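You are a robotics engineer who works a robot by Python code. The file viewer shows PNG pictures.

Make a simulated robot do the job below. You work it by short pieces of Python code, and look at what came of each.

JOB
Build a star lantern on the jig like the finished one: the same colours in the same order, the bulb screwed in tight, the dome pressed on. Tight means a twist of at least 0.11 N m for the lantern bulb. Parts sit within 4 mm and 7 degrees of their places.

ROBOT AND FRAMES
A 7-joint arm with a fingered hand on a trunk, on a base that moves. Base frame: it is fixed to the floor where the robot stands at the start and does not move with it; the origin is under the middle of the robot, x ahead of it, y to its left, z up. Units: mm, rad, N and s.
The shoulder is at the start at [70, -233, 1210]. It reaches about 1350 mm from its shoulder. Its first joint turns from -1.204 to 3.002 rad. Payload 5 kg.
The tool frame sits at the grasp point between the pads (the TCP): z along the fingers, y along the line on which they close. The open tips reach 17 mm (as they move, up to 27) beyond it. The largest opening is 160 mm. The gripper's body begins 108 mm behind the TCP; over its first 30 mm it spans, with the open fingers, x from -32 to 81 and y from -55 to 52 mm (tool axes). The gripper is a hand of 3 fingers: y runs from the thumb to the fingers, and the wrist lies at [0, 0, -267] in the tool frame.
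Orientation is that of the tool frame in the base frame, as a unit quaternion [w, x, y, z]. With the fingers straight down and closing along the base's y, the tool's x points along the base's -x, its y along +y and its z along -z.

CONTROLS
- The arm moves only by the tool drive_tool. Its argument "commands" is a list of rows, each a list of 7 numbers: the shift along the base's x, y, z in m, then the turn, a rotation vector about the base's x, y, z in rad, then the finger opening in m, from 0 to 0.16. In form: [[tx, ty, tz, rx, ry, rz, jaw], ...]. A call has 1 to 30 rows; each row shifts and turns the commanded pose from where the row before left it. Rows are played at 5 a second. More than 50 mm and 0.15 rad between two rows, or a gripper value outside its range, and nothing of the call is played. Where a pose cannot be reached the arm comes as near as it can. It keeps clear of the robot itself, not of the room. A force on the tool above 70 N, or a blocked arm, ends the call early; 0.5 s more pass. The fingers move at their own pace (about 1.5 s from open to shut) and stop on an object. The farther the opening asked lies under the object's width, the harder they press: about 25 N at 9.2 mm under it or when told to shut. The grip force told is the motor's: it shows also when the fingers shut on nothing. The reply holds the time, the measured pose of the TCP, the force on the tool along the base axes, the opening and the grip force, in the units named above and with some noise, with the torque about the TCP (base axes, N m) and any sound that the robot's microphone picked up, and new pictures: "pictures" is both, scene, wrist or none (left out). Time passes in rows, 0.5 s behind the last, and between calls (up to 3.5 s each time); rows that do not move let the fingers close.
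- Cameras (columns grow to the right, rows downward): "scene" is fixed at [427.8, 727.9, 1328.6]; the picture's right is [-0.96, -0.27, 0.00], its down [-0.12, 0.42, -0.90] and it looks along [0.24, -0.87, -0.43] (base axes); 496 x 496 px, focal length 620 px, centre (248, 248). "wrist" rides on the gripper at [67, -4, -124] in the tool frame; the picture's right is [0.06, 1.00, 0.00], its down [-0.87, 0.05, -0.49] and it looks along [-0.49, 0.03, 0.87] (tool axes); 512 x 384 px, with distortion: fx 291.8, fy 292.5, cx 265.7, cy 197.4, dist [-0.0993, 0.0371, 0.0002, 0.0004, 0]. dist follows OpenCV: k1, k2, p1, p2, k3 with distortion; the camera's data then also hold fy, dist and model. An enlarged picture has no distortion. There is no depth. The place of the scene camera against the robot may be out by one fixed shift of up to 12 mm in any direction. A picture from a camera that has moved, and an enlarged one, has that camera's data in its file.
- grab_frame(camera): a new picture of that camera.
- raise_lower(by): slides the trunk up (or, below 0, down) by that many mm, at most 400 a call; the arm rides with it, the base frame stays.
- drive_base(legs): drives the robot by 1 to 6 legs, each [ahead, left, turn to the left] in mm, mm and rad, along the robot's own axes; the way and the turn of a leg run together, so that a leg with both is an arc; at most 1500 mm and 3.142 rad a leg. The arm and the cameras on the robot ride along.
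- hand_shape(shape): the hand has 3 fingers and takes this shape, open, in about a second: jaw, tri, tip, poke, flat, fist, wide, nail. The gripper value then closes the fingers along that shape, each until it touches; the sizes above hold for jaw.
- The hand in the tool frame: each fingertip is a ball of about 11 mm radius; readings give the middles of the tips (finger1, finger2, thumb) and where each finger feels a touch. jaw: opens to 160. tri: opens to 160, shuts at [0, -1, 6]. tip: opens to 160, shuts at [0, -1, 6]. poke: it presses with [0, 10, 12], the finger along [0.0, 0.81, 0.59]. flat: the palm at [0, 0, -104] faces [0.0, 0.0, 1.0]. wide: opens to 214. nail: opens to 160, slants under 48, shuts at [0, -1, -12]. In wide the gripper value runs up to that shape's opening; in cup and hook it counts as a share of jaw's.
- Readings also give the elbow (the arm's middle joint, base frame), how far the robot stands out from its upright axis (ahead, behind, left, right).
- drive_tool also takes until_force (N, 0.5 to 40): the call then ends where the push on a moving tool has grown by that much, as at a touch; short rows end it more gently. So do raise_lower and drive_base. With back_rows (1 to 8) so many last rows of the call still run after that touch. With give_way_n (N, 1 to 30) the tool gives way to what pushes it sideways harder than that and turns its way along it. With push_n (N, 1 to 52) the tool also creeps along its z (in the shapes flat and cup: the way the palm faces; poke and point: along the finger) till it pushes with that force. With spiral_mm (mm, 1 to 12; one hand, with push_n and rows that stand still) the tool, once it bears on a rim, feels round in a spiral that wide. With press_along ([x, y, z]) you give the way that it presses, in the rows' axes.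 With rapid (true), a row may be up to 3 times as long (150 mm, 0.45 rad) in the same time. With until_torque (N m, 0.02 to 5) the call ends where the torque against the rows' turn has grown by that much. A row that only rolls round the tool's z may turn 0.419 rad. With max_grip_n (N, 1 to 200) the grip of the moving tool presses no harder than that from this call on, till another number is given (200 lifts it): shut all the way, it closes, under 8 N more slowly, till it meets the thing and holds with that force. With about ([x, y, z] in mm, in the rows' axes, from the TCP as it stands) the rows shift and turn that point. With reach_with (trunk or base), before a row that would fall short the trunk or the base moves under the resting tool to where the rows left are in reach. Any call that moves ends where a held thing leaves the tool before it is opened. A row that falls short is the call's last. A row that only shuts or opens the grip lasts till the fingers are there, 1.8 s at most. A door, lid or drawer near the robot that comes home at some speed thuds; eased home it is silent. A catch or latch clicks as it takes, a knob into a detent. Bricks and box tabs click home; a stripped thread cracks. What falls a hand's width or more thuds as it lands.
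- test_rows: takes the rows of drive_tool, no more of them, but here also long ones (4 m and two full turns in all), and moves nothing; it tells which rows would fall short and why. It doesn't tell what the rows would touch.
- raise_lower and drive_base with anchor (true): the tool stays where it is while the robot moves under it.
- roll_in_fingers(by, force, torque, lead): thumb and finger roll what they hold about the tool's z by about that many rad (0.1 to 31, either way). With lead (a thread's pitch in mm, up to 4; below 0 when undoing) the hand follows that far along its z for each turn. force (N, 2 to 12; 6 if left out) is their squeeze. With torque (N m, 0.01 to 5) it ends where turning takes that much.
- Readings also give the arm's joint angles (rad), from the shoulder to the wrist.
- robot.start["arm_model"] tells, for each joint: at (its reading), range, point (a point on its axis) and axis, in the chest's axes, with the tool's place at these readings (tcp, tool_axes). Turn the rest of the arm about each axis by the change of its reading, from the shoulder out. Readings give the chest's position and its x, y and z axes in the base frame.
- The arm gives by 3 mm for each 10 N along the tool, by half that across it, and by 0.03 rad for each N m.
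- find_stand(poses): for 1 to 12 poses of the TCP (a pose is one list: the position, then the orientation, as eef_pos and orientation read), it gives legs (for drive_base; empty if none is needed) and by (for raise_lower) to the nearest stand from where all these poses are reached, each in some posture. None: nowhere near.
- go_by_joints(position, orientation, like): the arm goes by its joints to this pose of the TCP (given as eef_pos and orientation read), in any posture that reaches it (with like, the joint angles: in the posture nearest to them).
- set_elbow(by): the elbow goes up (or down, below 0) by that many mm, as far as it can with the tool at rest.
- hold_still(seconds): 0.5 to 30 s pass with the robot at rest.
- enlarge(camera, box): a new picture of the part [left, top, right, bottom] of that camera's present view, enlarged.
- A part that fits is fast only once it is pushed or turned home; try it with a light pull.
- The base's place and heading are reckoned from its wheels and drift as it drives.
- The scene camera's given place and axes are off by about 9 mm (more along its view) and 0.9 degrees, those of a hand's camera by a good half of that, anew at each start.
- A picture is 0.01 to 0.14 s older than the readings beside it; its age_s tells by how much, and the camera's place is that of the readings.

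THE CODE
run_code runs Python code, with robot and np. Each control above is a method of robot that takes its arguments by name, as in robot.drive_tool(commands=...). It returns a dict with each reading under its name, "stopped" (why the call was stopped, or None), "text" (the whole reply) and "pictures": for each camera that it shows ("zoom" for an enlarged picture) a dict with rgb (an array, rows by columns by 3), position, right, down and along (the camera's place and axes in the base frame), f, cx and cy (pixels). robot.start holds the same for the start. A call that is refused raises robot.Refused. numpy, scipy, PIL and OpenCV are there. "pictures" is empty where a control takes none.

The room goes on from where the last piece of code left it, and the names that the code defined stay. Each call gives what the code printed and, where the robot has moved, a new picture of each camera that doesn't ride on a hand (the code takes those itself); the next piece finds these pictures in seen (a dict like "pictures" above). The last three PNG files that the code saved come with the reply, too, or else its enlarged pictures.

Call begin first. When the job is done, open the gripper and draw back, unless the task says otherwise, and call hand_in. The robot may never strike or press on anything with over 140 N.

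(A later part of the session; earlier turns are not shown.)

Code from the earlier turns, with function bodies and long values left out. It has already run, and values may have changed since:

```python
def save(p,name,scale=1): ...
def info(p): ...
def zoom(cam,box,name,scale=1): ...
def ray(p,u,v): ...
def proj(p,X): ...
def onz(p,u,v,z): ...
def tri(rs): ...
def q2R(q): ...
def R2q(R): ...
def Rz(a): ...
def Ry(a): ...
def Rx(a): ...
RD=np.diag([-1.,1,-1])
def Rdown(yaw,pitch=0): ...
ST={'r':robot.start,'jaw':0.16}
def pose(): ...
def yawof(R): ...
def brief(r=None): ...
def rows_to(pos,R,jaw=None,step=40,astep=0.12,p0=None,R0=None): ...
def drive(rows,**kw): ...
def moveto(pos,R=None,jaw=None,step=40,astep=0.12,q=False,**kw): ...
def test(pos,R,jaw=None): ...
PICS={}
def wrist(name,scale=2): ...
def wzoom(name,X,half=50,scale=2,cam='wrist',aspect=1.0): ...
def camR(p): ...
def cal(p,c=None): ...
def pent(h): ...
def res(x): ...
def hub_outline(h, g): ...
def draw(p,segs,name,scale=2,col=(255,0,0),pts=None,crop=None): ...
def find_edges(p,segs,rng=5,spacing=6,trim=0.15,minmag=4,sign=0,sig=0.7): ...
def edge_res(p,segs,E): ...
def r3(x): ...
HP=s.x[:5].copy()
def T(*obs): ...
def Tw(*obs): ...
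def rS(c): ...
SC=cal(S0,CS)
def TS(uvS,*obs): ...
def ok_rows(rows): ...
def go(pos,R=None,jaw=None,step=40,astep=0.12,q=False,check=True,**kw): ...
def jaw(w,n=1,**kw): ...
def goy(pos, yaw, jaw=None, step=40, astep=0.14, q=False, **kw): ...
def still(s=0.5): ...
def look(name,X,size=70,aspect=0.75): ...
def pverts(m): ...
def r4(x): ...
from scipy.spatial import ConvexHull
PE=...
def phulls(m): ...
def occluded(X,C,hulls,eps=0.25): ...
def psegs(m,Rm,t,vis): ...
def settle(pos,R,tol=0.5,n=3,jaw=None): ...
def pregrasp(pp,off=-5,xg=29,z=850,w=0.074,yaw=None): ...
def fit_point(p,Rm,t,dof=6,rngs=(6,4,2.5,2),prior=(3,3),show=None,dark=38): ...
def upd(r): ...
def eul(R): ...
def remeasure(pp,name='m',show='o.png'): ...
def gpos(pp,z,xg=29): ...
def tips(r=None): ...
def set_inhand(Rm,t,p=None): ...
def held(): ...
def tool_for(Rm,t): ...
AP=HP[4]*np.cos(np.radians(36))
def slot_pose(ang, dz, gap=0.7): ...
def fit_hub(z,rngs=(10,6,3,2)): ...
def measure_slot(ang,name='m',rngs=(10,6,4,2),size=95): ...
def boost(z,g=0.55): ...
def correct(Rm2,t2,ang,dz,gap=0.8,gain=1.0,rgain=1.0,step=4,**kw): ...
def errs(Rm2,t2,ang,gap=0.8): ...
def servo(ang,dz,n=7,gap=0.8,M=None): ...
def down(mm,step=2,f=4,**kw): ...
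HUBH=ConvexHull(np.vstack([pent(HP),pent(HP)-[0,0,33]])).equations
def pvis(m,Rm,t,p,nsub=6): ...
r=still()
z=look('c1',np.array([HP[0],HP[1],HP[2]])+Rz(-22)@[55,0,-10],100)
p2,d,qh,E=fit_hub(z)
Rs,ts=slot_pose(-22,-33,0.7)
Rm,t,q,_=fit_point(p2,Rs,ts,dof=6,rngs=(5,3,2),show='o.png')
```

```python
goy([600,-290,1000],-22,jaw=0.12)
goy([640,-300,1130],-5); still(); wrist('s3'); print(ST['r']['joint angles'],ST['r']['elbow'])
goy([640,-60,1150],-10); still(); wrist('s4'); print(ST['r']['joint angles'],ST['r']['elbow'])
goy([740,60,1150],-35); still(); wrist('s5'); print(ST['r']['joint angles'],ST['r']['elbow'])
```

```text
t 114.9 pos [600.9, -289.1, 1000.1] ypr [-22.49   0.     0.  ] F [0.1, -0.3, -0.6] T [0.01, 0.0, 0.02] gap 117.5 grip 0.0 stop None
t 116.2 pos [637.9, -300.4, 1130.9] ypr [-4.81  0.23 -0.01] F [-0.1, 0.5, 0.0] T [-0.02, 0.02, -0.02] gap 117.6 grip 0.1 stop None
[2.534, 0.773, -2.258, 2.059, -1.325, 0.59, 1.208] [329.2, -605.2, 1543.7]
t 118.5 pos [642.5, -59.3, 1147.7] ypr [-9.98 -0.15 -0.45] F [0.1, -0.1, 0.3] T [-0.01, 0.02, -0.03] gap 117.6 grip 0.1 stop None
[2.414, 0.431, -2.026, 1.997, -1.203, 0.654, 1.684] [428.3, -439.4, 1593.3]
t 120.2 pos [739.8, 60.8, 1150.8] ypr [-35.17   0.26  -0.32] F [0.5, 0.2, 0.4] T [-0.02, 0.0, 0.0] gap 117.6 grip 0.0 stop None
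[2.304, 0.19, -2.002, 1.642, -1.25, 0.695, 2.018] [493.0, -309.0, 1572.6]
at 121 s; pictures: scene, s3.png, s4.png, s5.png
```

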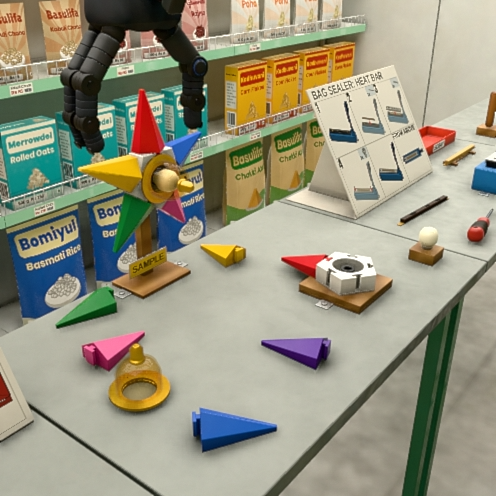

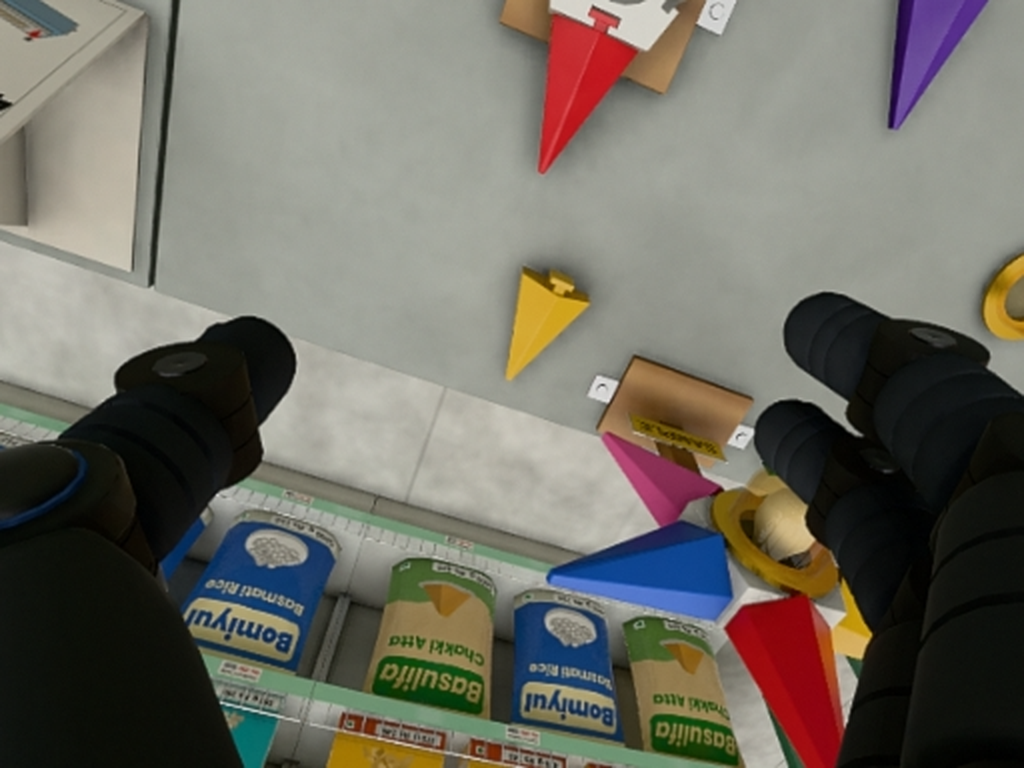

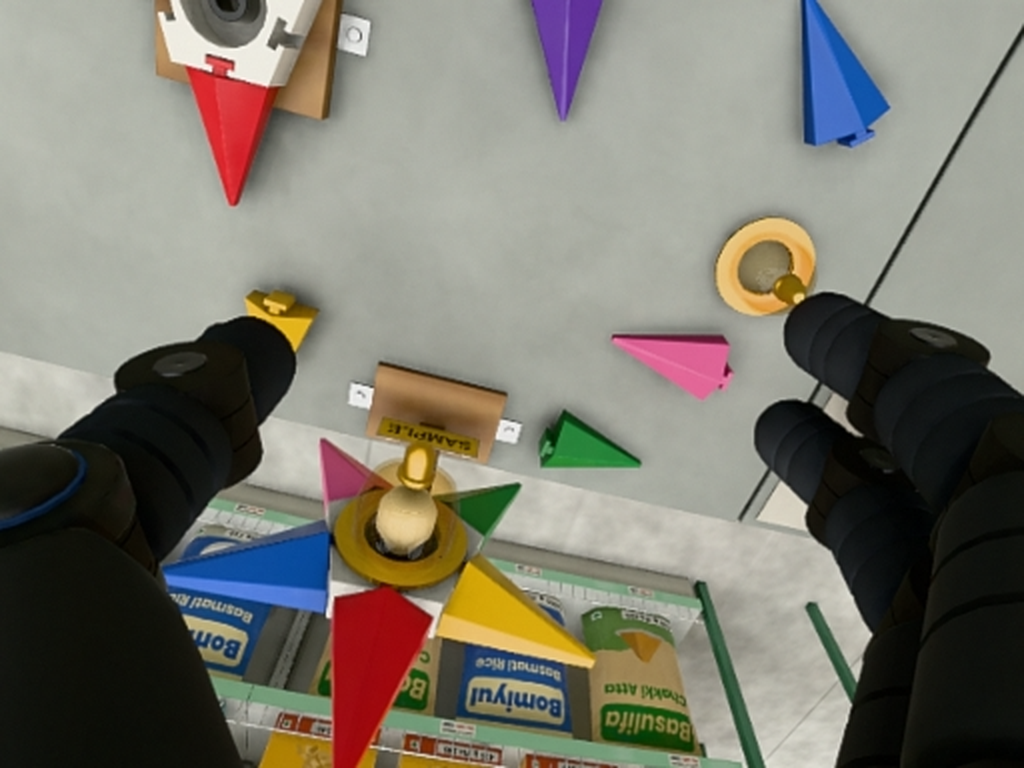

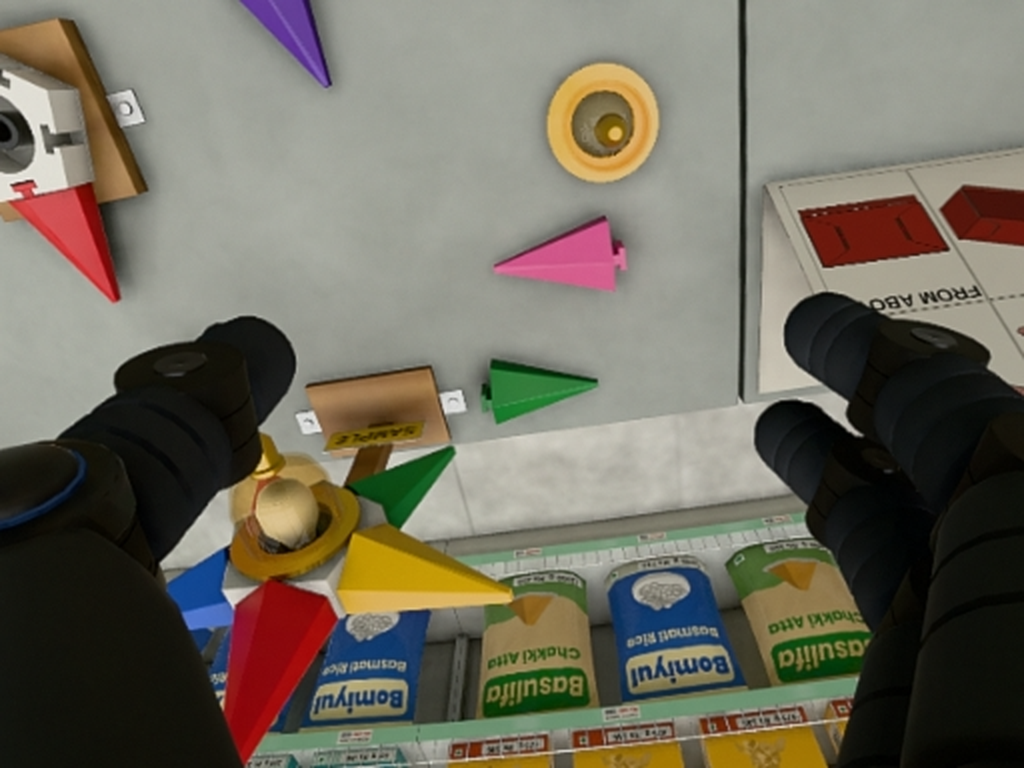

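```python
def T2(*obs): return T(*[(n,u/2,v/2) for n,u,v in obs])
ST_={'pink':T2(('s3',604,436),('s4',322,440),('s1',428,594)),'green':T2(('s4',519,486),('s5',452,450),('s1',619,638)),'yellow':T2(('s4',593,661),('s5',512,595)),
'blue':tri([ray(cal(PICS['s3']),548/2,579/2),ray(SC,200,132)]),'red':tri([ray(cal(PICS['s5']),243/2,765/2),ray(SC,142,89)]),'knob':T2(('s4',416,480),('s1',571,735)),
'ridge_y':T2(('s4',479,556),('s5',387,524)),'ridge_r':T2(('s4',385,586),('s5',277,580),('s3',803,596)),'ridge_b':T2(('s4',326,532),('s3',718,533))}
for k,v in ST_.items(): print(k,v)
def init_point(n,ridge,tip):
    p=cal(PICS[n]); a=onz(p,ridge[0]/2,ridge[1]/2,801.6+38); b=onz(p,tip[0]/2,tip[1]/2,801.6+7)
    ph=np.degrees(np.arctan2(b[1]-a[1],b[0]-a[0]))
    Rm,t,q,_=fit_point(p,Rz(ph),[a[0],a[1],801.6],dof=3,rngs=(4,3,2)); print(n,t,eul(Rm)[0],q,np.linalg.norm((a-b)[:2])); return np.array([*t,eul(Rm)[0]])
yel=init_point('s3',(558,294),(510,379)); grn=init_point('s5',(493,402),(597,383)); pnk=init_point('s5',(614,261),(496,269)); blu=init_point('s4',(861,128),(808,-2))
print('dome',T2(('s4',796,297),('s5',615,133)),onz(cal(PICS['s5']),603/2,123/2,808))
print('table far edge',onz(cal(PICS['s5']),600/2,421/2,801),onz(cal(PICS['s3']),400/2,372/2,801),'sign',onz(cal(PICS['s5']),765/2,187/2,801),onz(cal(PICS['s5']),758/2,393/2,801))
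```

```text
pink (array([ 817.09, -248.19,  887.89]), [1.6, 0.5, 1.9])
green (array([879.64, -96.66, 888.42]), [0.5, 1.8, 1.3])
yellow (array([ 901.11,  -50.08, 1043.43]), [0.7, 0.7])
blue (array([ 795.64, -296.9 , 1046.21]), [0.6, 0.6])
red (array([ 823.5 , -127.7 , 1153.77]), [2.5, 2.5])
knob (array([ 776.53, -141.02, 1003.23]), [2.1, 2.1])
ridge_y (array([ 855.53, -118.99,  988.81]), [0.2, 0.2])
ridge_r (array([ 820.65, -160.79, 1043.43]), [2.8, 2.6, 2.2])
ridge_b (array([ 800.04, -201.03, 1014.72]), [1.6, 1.6])
s3 [ 722.75 -282.21  801.6 ] -25.682453359232067 (21, 0.07, 1.0) 95.67960316863929
s5 [887.5 -67.8 801.6] 62.03757465050883 (17, 0.04, 1.0) 93.13454378314344
s5 [828.86  83.18 801.6 ] -111.7394499515946 (14, 0.07, 1.0) 93.42568649676348
s4 [632.98 176.35 801.6 ] -157.4525591546415 (41, 0.14, 1.0) 90.16980514583106
dome (array([740.87, 123.98, 872.67]), [0.1, 0.1]) [739.71 124.42 808.  ]
table far edge [972.38  -0.98 801.  ] [ 803.05 -418.35  801.  ] sign [847.71 214.81 801.  ] [1023.59  142.24  801.  ]
at 121 s; pictures: none, as the robot has not moved
```

```python
goy([600,100,1000],0)
r=upd(robot.raise_lower(by=220,anchor=True)); print(r['text'])
def test_path(poses):
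    # poses: list of (pos,yaw unwrapped)
    p0,R0=pose(); y0=ST['yaw']; rows=[]
    for pos,yaw in poses:
        n=int(max(1,np.ceil(abs(yaw-y0)/60))); pos=np.array(pos,float)
        for i in range(n): rows.append(list((pos-p0)/n/1000)+[0,0,np.radians(yaw-y0)/n,ST['jaw']])
        p0,y0=pos,yaw
    print(len(rows),ok_rows(rows)[1].split('\n')[0])
def slot_tcp(ang,z): return np.array([HP[0],HP[1],z])+Rz(ang)@[AP+31,0,0]
for ang,yaw in ((266,-98),(266,262),(194,190),(122,118),(50,46)):
    print(ang,yaw,end=' '); test_path([(slot_tcp(ang,930),yaw),(slot_tcp(ang,833),yaw)])
```

```text
t 122.4 pos [599.2, 99.5, 1000.9] ypr [-0.11 -0.46 -0.11] F [-0.3, -0.2, 0.4] T [0.0, 0.0, 0.03] gap 117.6 grip 0.2 stop None
t: 126.2
eef_pos: [599.4, 99.8, 1000.6]
orientation: [0.0, -0.001, 1.0, 0.0]
force: [0.5, -0.2, 0.0]
torque: [-0.04, 0.01, 0.02]
finger_gap: 117.6
grip_force: 0.0
shape: jaw
fingertips: [[15.0, 70.1, 6.8], [-15.4, 69.6, 7.0], [0.0, -71.9, 5.3]]
joint angles: [1.929, 0.084, -2.15, 1.979, -0.941, 0.12, 1.829]
elbow: [604.9, -249.1, 1607.5]
trunk travel left (down, up): [-821.0, 119.0]
robot x, y, heading: [-0.5, 2.0, -0.0]
stands out: [692.0, 280.0, 280.0, 346.0]
chest position: [5.8, -3.2, 1429.0]
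chest axes: [[1.0, 0.0, -0.0047], [0.0, 1.0, 0.0016], [0.0047, -0.0016, 1.0]]
266 -98 3 every row is in reach
266 262 6 would fall short: row 5, 6 (row 5: joint 3, 7 at its end (1 is at the shoulder); short by 23.0 mm and 0.227 rad; another posture of the arm reaches the last pose; with reach_with the robot looks for a place from which the rows are in reach)
194 190 5 every row is in reach
122 118 3 every row is in reach
50 46 2 every row is in reach
at 126 s; pictures: scene
```

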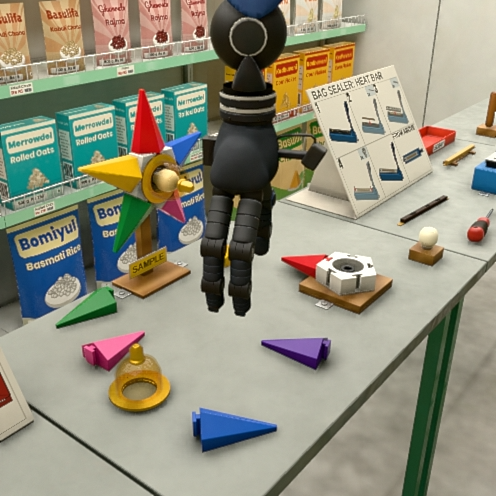

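```python
def approach(pp,off=-5,w=0.074):
    goy(gpos(pp,915),pp[3]+off,jaw=w,step=30)
    pp=remeasure(pp)
    goy(gpos(pp,858),pp[3]+off,step=10)
    pp=remeasure(pp)
    go(gpos(pp,820.3),Rdown(pp[3]+off),step=4,until_force=3)
    pp=remeasure(pp)
    p,R=pose(); e=Rz(pp[3]).T@(p-pp[:3]); print('TCP in point frame',e,'touch',ST['r'].get('touch'))
    return pp,e
def grip(pp):
    jaw(0.056,2); jaw(0.0,3,max_grip_n=5); tips(); jaw(0.0,3,max_grip_n=16); tips()
    z=look('m',pp[:3]+Rz(pp[3])@[35,0,15],90)
    Rm,t,q,im1=fit_point(cal(z),Rz(pp[3]),pp[:3],dof=6,show='o.png',rngs=(14,10,6,4,2)); print(t,eul(Rm),q)
    set_inhand(Rm,t); print('in hand',ST['H'][1],eul(ST['H'][0]@RD))
blu[3]%=360
blu,e=approach(blu)
if abs(e[0]-29)<3 and abs(e[1])<3 and e[2]<20: grip(blu)
```

```text
t 132.1 pos [608.5, 165.3, 914.0] ypr [-162.51   -0.1    -0.13] F [0.5, 0.9, 0.5] T [0.02, -0.02, -0.03] gap 73.5 grip 0.0 stop None
point [633.01 176.65 801.6 ] 202.63 (141, 0.15, 0.86)
t 134.1 pos [607.0, 164.6, 859.2] ypr [-162.06   -0.26    0.19] F [-0.1, -0.1, -1.0] T [0.02, -0.02, 0.0] gap 73.5 grip 0.0 stop None
point [633.52 175.68 801.6 ] 202.62 (148, 0.1, 0.91)
t 137.6 pos [606.8, 164.5, 818.2] ypr [-162.51    0.19    0.26] F [-0.6, 0.3, 1.0] T [-0.09, 0.03, -0.04] gap 73.5 grip 0.0 stop None
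point [634.39 177.79 801.6 ] 202.61 (140, 0.3, 0.69)
TCP in point frame [30.58  1.66 16.5 ] touch [None, [-16.1, 48.4, 17.5], None]
gap 37.1 grip 4.8 tips [[14.3, 31.1, 6.5], [-14.6, 26.5, 7.1], [-0.3, -33.0, 5.9]] touch [[14.8, 23.9, 10.3], [-15.6, 23.2, 14.5], [1.6, -27.6, 8.6]] F [0.0, -0.2, 4.2] T [-0.04, 0.01, 0.03] pos [608.0, 164.0, 818.9]
gap 37.6 grip 16.2 tips [[14.0, 31.0, 6.1], [-14.7, 26.0, 5.1], [0.2, -30.2, 3.7]] touch [[15.8, 23.8, 8.2], [-14.1, 17.8, 5.9], [2.7, -21.3, 4.6]] F [0.3, 0.6, 2.5] T [-0.01, -0.01, -0.02] pos [607.1, 164.5, 819.2]
[636.18 177.83 801.37] [-155.77   -0.5    -0.6 ] (114, 0.14, 0.87)
in hand [31.67 -4.08 17.94] [-6.85 -0.69  0.77]
at 142 s; pictures: scene, m.png, o.png
```

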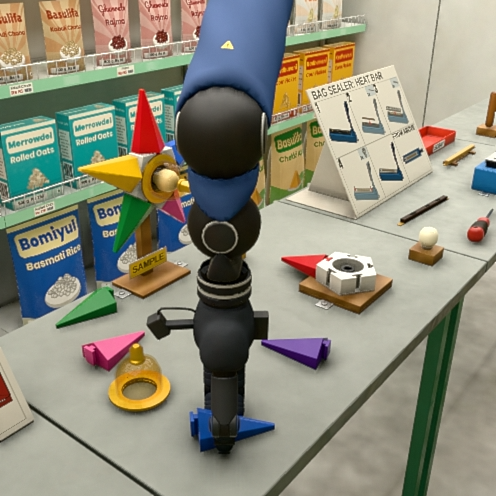

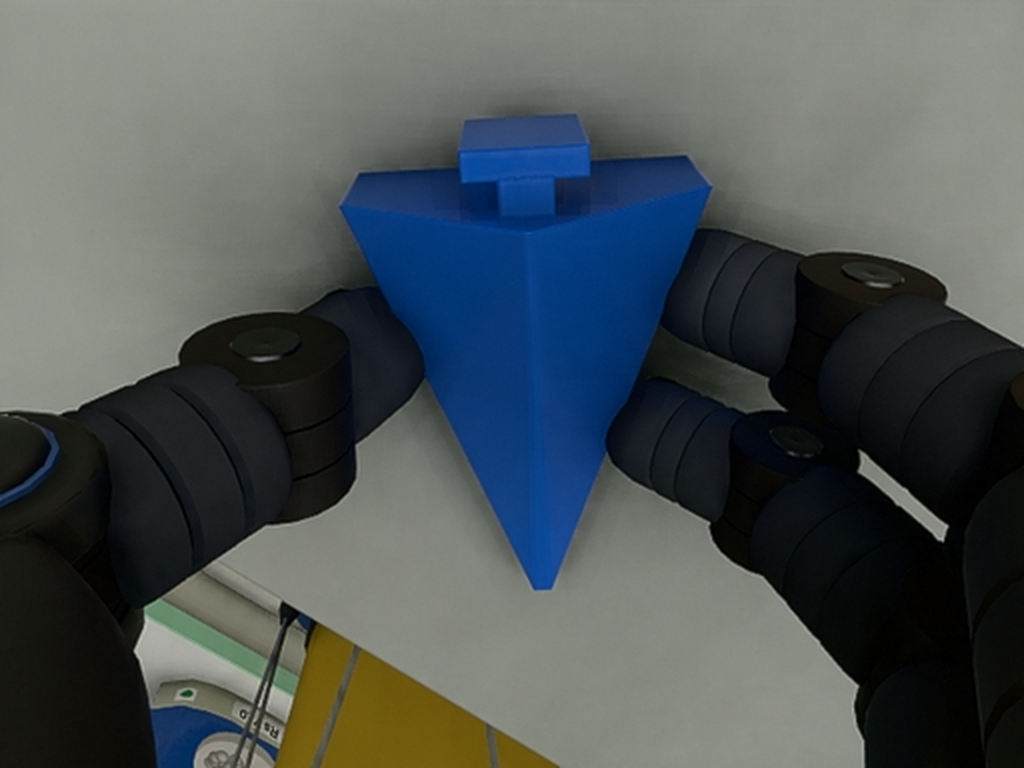

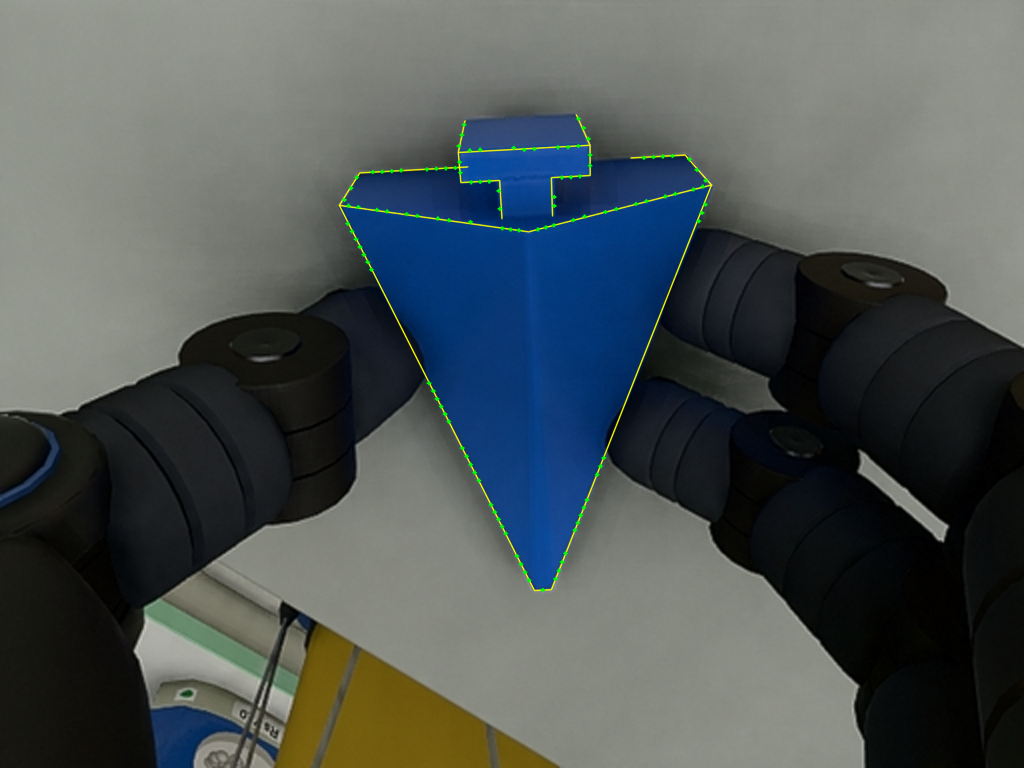

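```python
def to_slot(ang,yaw):
    p,R=tool_for(*slot_pose(ang,10)); y=yawof(R)[0]; y+=360*round((yaw-y)/360); print('target',p,yawof(R))
    goy([p[0],p[1],930],y,step=30)
    go(p+[0,0,15],R,step=15); go(p,R,step=6); tips()
    return servo(ang,3.5)
go(pose()[0]+[0,0,25],step=8); tips()
goy([590,120,930],197,step=25)
goy([520,-220,930],60,step=30)
M=to_slot(266,-100); print(ST['r']['joint angles'])
```

```text
t 143.2 pos [606.8, 166.0, 842.5] ypr [-162.62    0.23    0.03] F [0.6, -0.2, -0.6] T [0.0, -0.03, 0.03] gap 37.4 grip 11.6 stop None
gap 37.4 grip 11.6 tips [[14.0, 31.0, 6.1], [-14.7, 26.0, 5.1], [-0.5, -30.3, 5.1]] touch [[16.8, 22.3, 6.3], [-13.8, 17.3, 6.3], [3.0, -21.5, 5.2]] F [0.6, -0.2, -0.6] T [0.0, -0.03, 0.03] pos [606.8, 166.0, 842.5]
t 144.7 pos [589.3, 119.0, 930.4] ypr [-163.09    0.02   -0.11] F [-0.3, 0.2, -1.2] T [-0.03, 0.0, 0.02] gap 37.4 grip 11.3 stop None
t 148.9 pos [521.3, -219.3, 931.1] ypr [60.1   0.13  0.47] F [-0.6, -0.4, 0.9] T [0.0, 0.01, 0.01] gap 37.0 grip 11.1 stop None
target [ 504.39 -316.07  878.59] [-100.84    0.77    0.68]
t 154.5 pos [503.8, -317.0, 929.0] ypr [-100.96   -0.28   -0.38] F [-0.6, -1.3, 0.5] T [-0.02, -0.01, 0.0] gap 35.9 grip 11.2 stop None
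t 155.6 pos [504.1, -315.6, 892.7] ypr [-100.87    0.41    0.94] F [-0.8, 0.1, -0.3] T [-0.02, 0.0, -0.03] gap 36.2 grip 11.3 stop None
t 156.6 pos [504.3, -315.3, 879.8] ypr [-101.03    0.87    0.57] F [-0.9, 0.0, -0.3] T [0.0, -0.02, 0.0] gap 36.4 grip 11.2 stop None
gap 36.4 grip 11.2 tips [[15.2, 29.9, 5.9], [-15.7, 25.3, 5.0], [0.0, -30.8, 5.0]] touch [[17.3, 21.9, 6.3], [-14.1, 17.2, 5.7], [3.3, -22.3, 4.7]] F [-0.9, 0.0, -0.3] T [0.0, -0.02, 0.0] pos [504.3, -315.3, 879.8]
rel [-0.16  2.9  12.78] ypr [-0.7   0.02  1.6 ] foot [-0.16  2.82 12.78] fit (107, 0.06, 0.87) hub (110, 0.04, 0.97) [ 1.24 -1.    0.15]
rel [ 0.47 -0.53  3.94] ypr [-0.19  0.08  0.47] foot [ 0.48 -0.55  3.95] fit (103, 0.06, 0.83) hub (106, 0.04, 0.97) [ 0.54 -0.36 -0.1 ]
rel [0.94 0.17 3.36] ypr [ 0.31 -0.09 -0.58] foot [0.93 0.19 3.34] fit (104, 0.08, 0.88) hub (113, 0.03, 0.97) [ 0.94  0.96 -1.02]
[1.59, 0.995, -2.142, 2.241, -1.107, -0.309, 2.909]
at 160 s; pictures: scene, m.png, o.png
```

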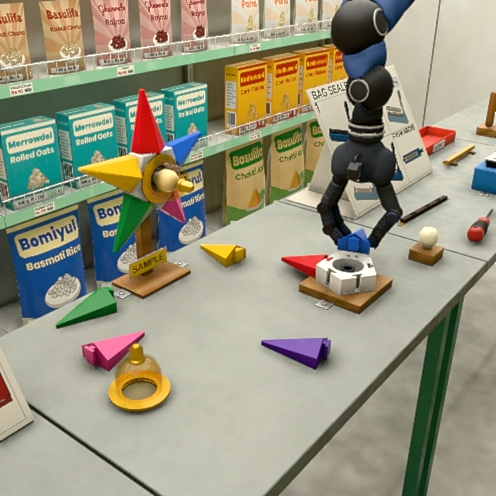

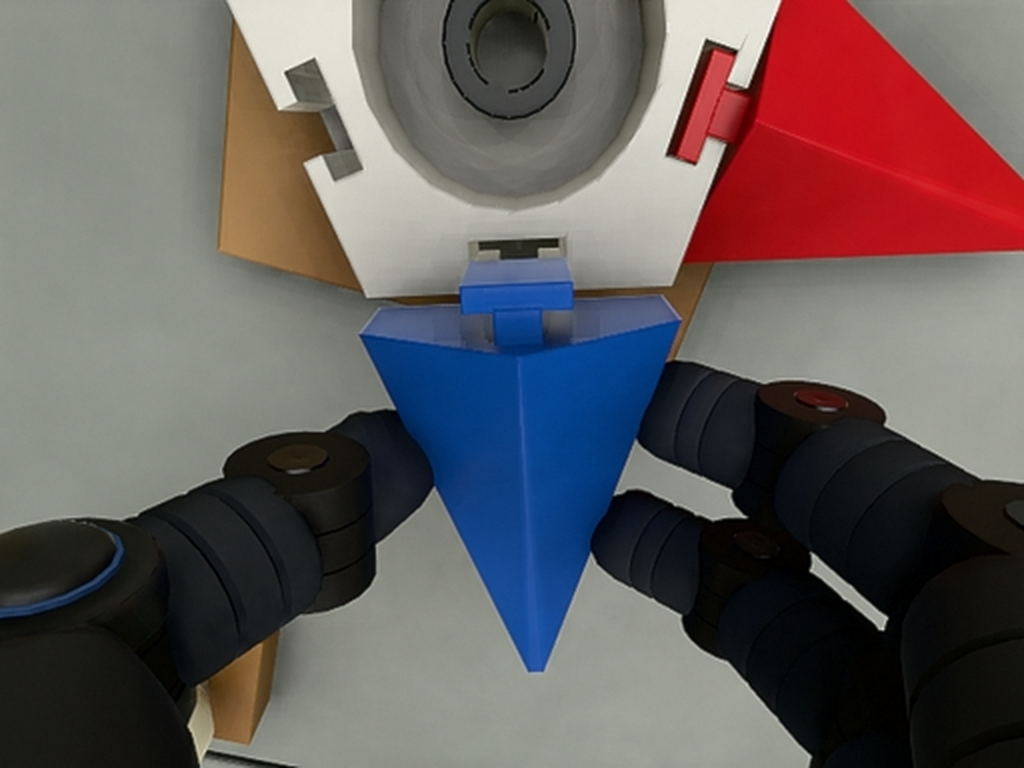

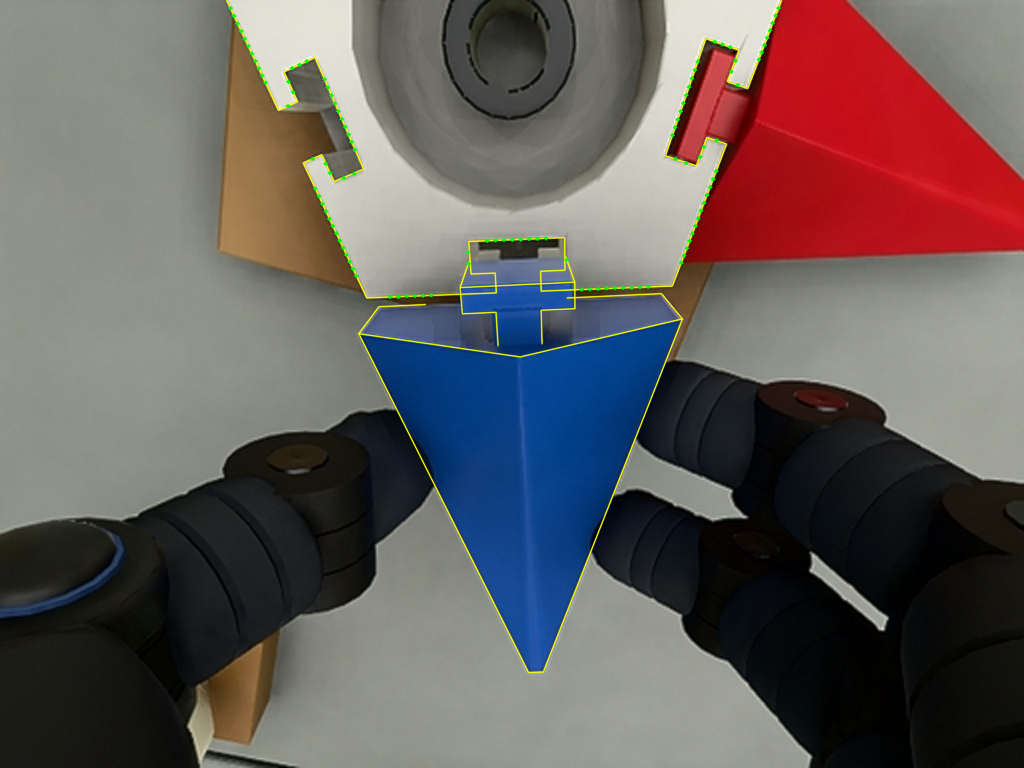

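```python
def insert(ang,M):
    z0=pose()[0][2]; d0=errs(*M,ang)[0][2]
    print(ok_rows([[0,0,-0.042,0,0,0,0.0]])[1].split('\n')[0])
    r=down(d0+12)
    M=measure_slot(ang); d1=errs(*M,ang)[0][2]; z1=pose()[0][2]
    if r['stopped'] or d1>-9: print('NOT IN'); return False
    r=down(d1+37,f=6); r=still(); tips(); dep=d1+pose()[0][2]-z1; print('depth',dep,r['mean force'])
    look('m',held()[1]+held()[0]@[12,0,15],95)
    return dep<-31.5
def release():
    drive([[0,0,0.0006,0,0,0,0.0]])
    jaw(0.058,2); tips()
    go(pose()[0]+[0,0,55],step=10)
ok=insert(266,M); print(ok)
zoom('scene',[280,200,410,330],'z1.png',2);
```

```text
every row is in reach
t 161.7 pos [502.6, -316.2, 854.7] ypr [-100.07    0.74   -0.88] F [-0.2, 0.2, -0.1] T [0.02, -0.01, 0.02] gap 36.4 grip 11.2 stop None
rel [-5.03 -0.28 -5.82] ypr [ 0.43  0.06 -2.98] foot [-5.03 -0.03 -5.82] fit (72, 0.05, 0.83) hub (124, 0.03, 0.98) [ 1.63 -1.02  0.08]
NOT IN
False
at 162 s; pictures: scene, m.png, o.png, z1.png
```

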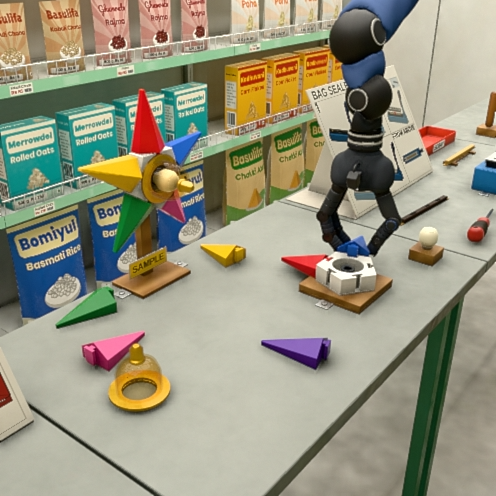

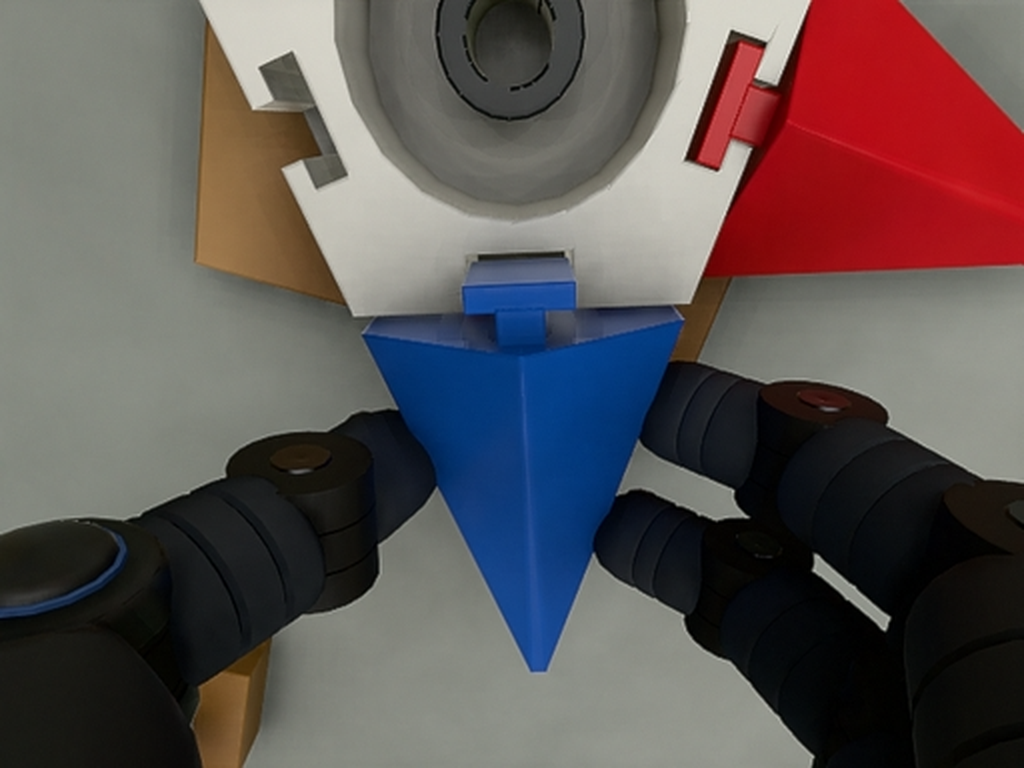

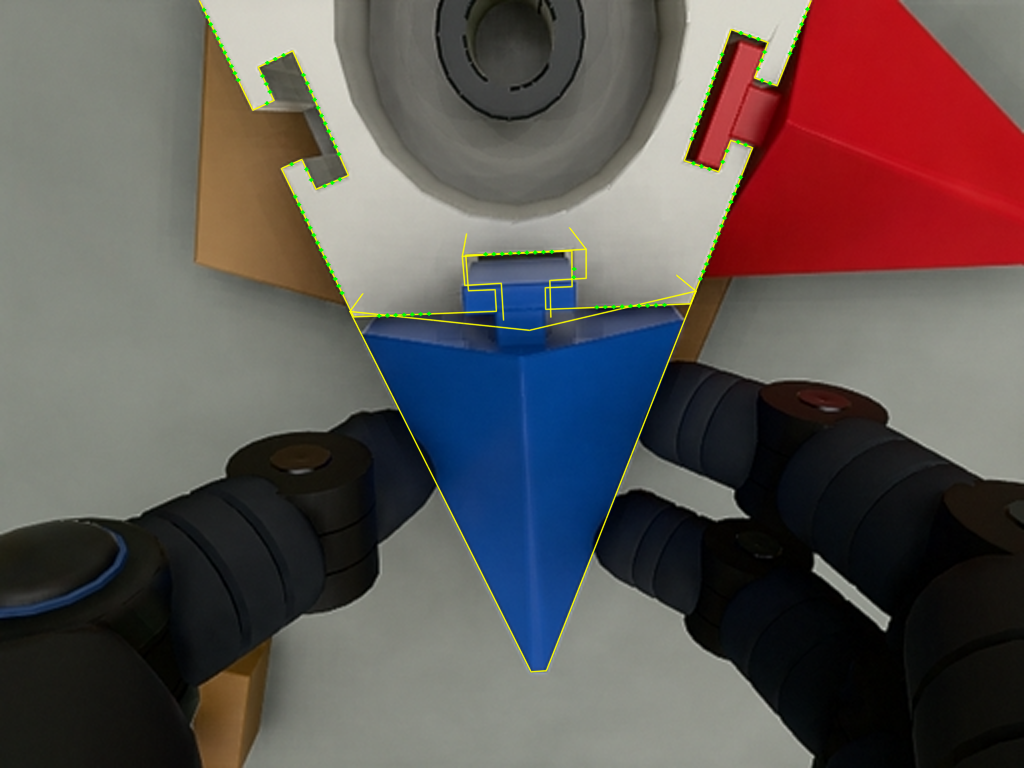

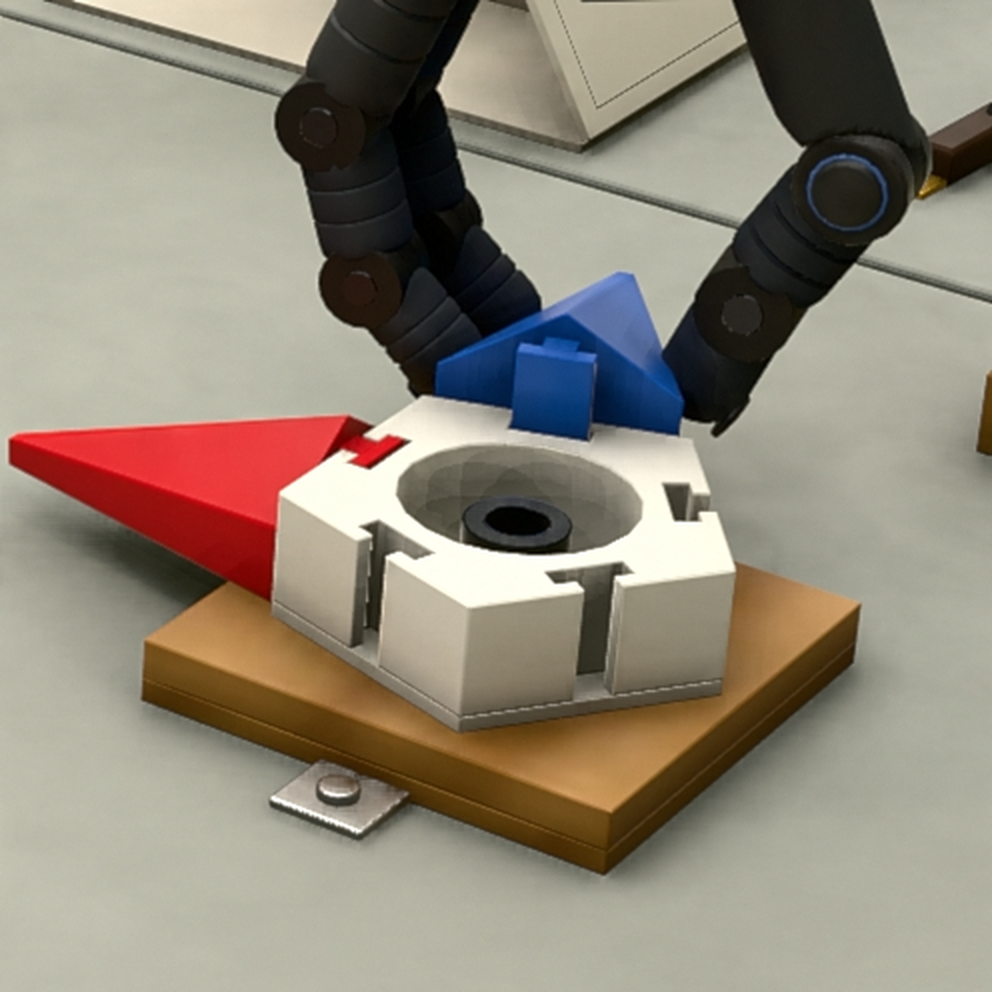

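```python
r=down(25,f=6); r=still(); tips(); print(r['mean force'])
look('m',np.array([HP[0],HP[1],HP[2]])+Rz(266)@[55,0,-15],95)
if pose()[0][2]<836:
    release(); look('c1',np.array([HP[0],HP[1],HP[2]])+Rz(266)@[45,0,-10],110)
zoom('scene',[280,200,410,330],'z1.png',2);
```

```text
t 165.4 pos [504.2, -317.5, 835.6] ypr [-99.99   0.9   -0.89] F [0.5, -0.7, 3.4] T [0.01, -0.1, -0.01] gap 36.9 grip 14.4 stop stopped in row 13: the force on the tool changed by as much as was asked; the commanded pose now lies on the row's line, as far along as the tool got
gap 36.8 grip 16.0 tips [[15.2, 29.9, 5.9], [-15.0, 25.3, 6.3], [-0.1, -29.8, 4.8]] touch [[13.8, 23.4, 9.8], [-14.1, 17.7, 6.5], [3.1, -21.3, 5.3]] F [0.2, -1.4, 4.4] T [0.01, -0.15, 0.02] pos [504.3, -317.5, 835.6]
[0.58, -0.69, 3.33]
gap 58.8 grip 0.1 tips [[15.1, 41.0, 6.0], [-14.9, 39.0, 6.2], [0.4, -41.7, 5.5]] touch [[21.4, 41.5, 18.2], None, None] F [0.8, 0.1, -0.3] T [-0.02, 0.0, -0.04] pos [504.0, -317.1, 833.7]
t 170.3 pos [504.0, -317.1, 889.1] ypr [-100.07    0.88   -1.05] F [-0.5, 0.6, 0.1] T [0.01, 0.02, 0.0] gap 57.8 grip 0.2 stop None
at 171 s; pictures: scene, m.png, c1.png, z1.png
```

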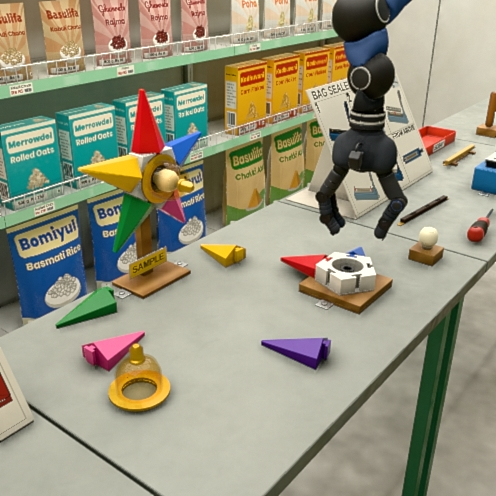

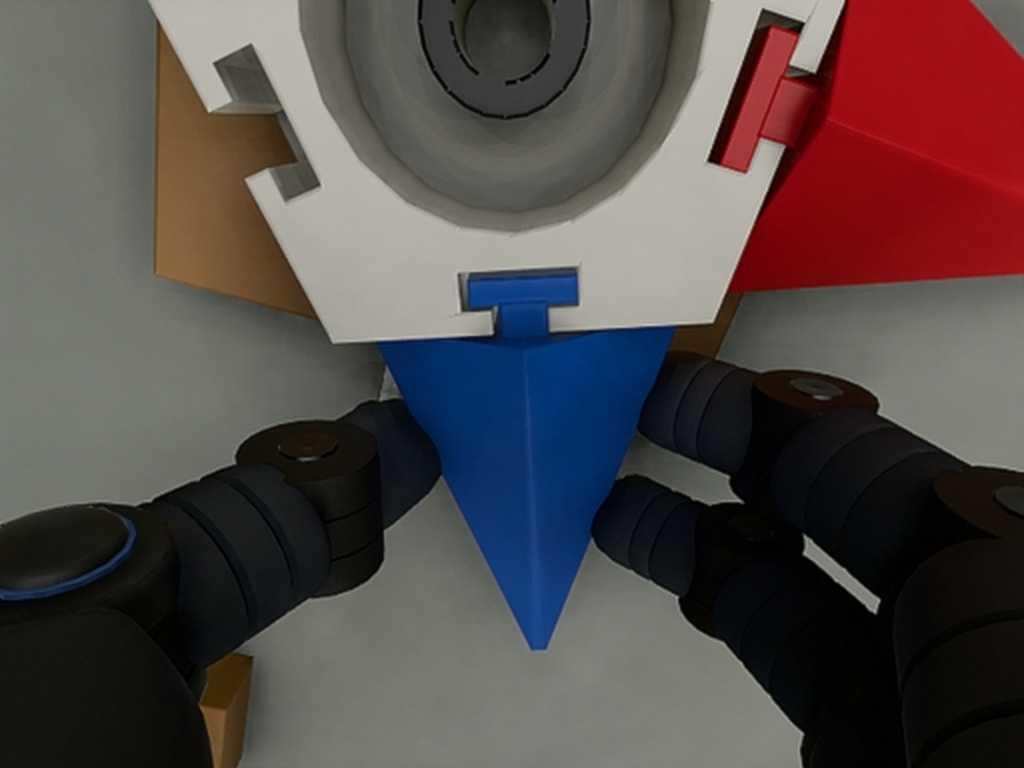

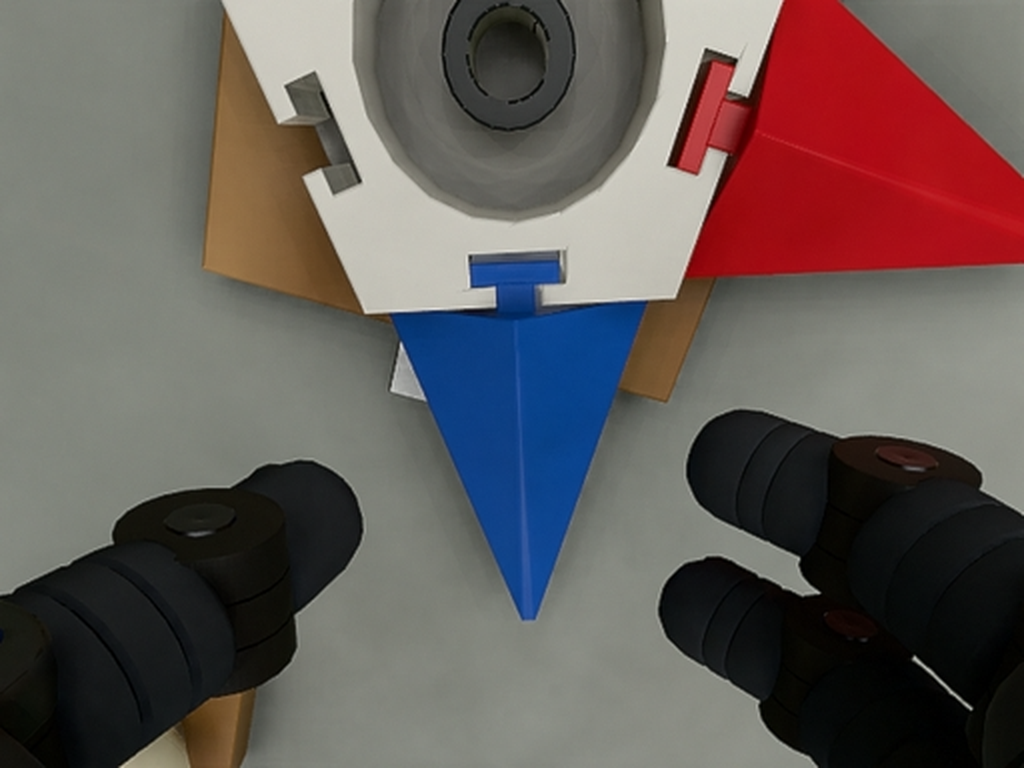

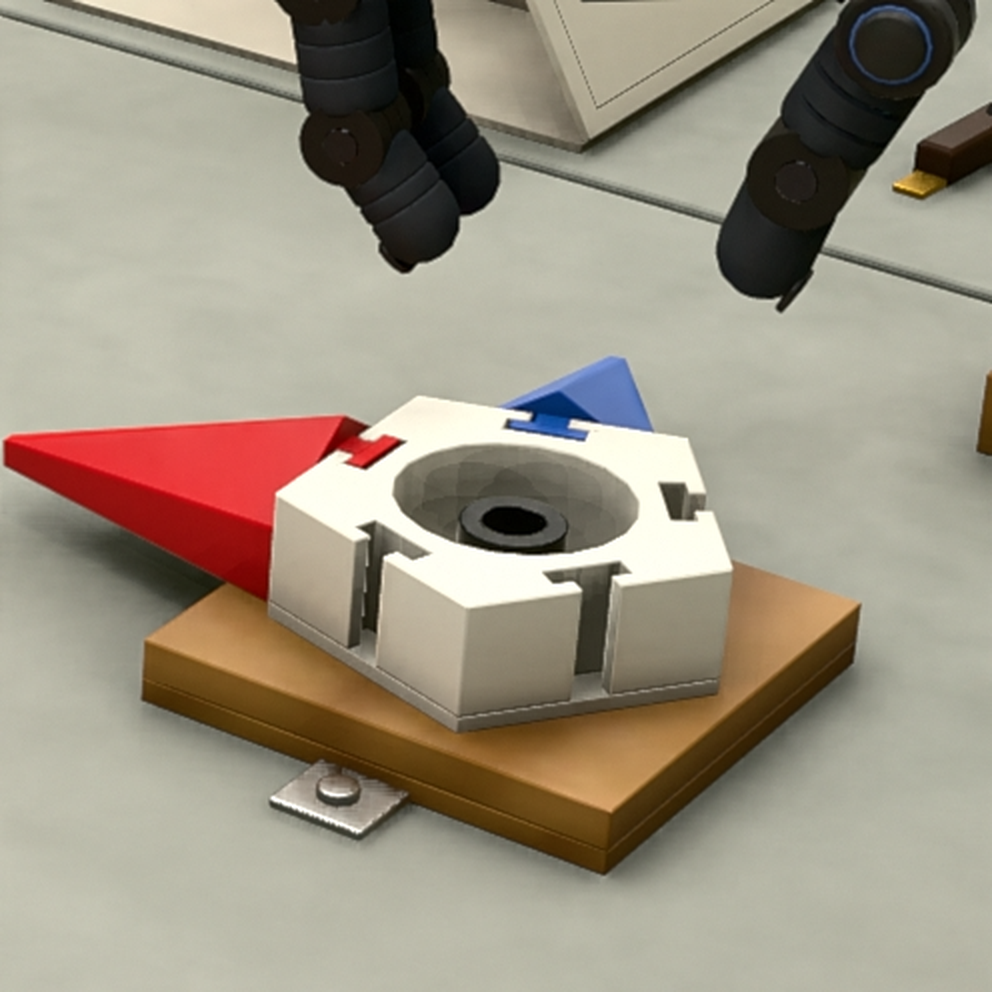

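```python
goy([520,-270,950],-90)
goy([600,-60,960],60,step=30)
goy([700,40,960],200,step=30)
pnk[3]%=360
goy(gpos(pnk,940,31),pnk[3],jaw=0.068,step=25)
pnk=remeasure(pnk)
DOME=np.array([740.3,124.2,801.6])
look('d1',DOME+[0,0,35],70); wrist('w')
zd=zoom('scene',[100,335,180,415],'z1.png',2)
```

```text
t 171.7 pos [520.9, -269.0, 949.8] ypr [-90.   0.   0.] F [0.2, 0.1, 0.0] T [0.02, 0.03, -0.04] gap 57.7 grip 0.1 stop None
t 176.0 pos [599.3, -60.2, 960.5] ypr [60.   -0.07  0.36] F [0.1, 0.2, -0.5] T [0.02, -0.02, 0.01] gap 57.7 grip 0.0 stop None
t 180.1 pos [701.7, 39.7, 960.4] ypr [-159.72    0.08   -0.45] F [1.1, -0.6, 0.6] T [-0.01, -0.01, 0.03] gap 57.7 grip 0.0 stop None
t 181.8 pos [817.3, 52.9, 940.0] ypr [-112.02    0.16   -0.03] F [0.1, 0.3, 0.2] T [0.03, 0.02, -0.02] gap 67.4 grip 0.1 stop None
point [827.55  80.76 801.6 ] 247.88 (154, 0.17, 0.94)
at 183 s; pictures: scene, d1.png, w.png, z1.png
```

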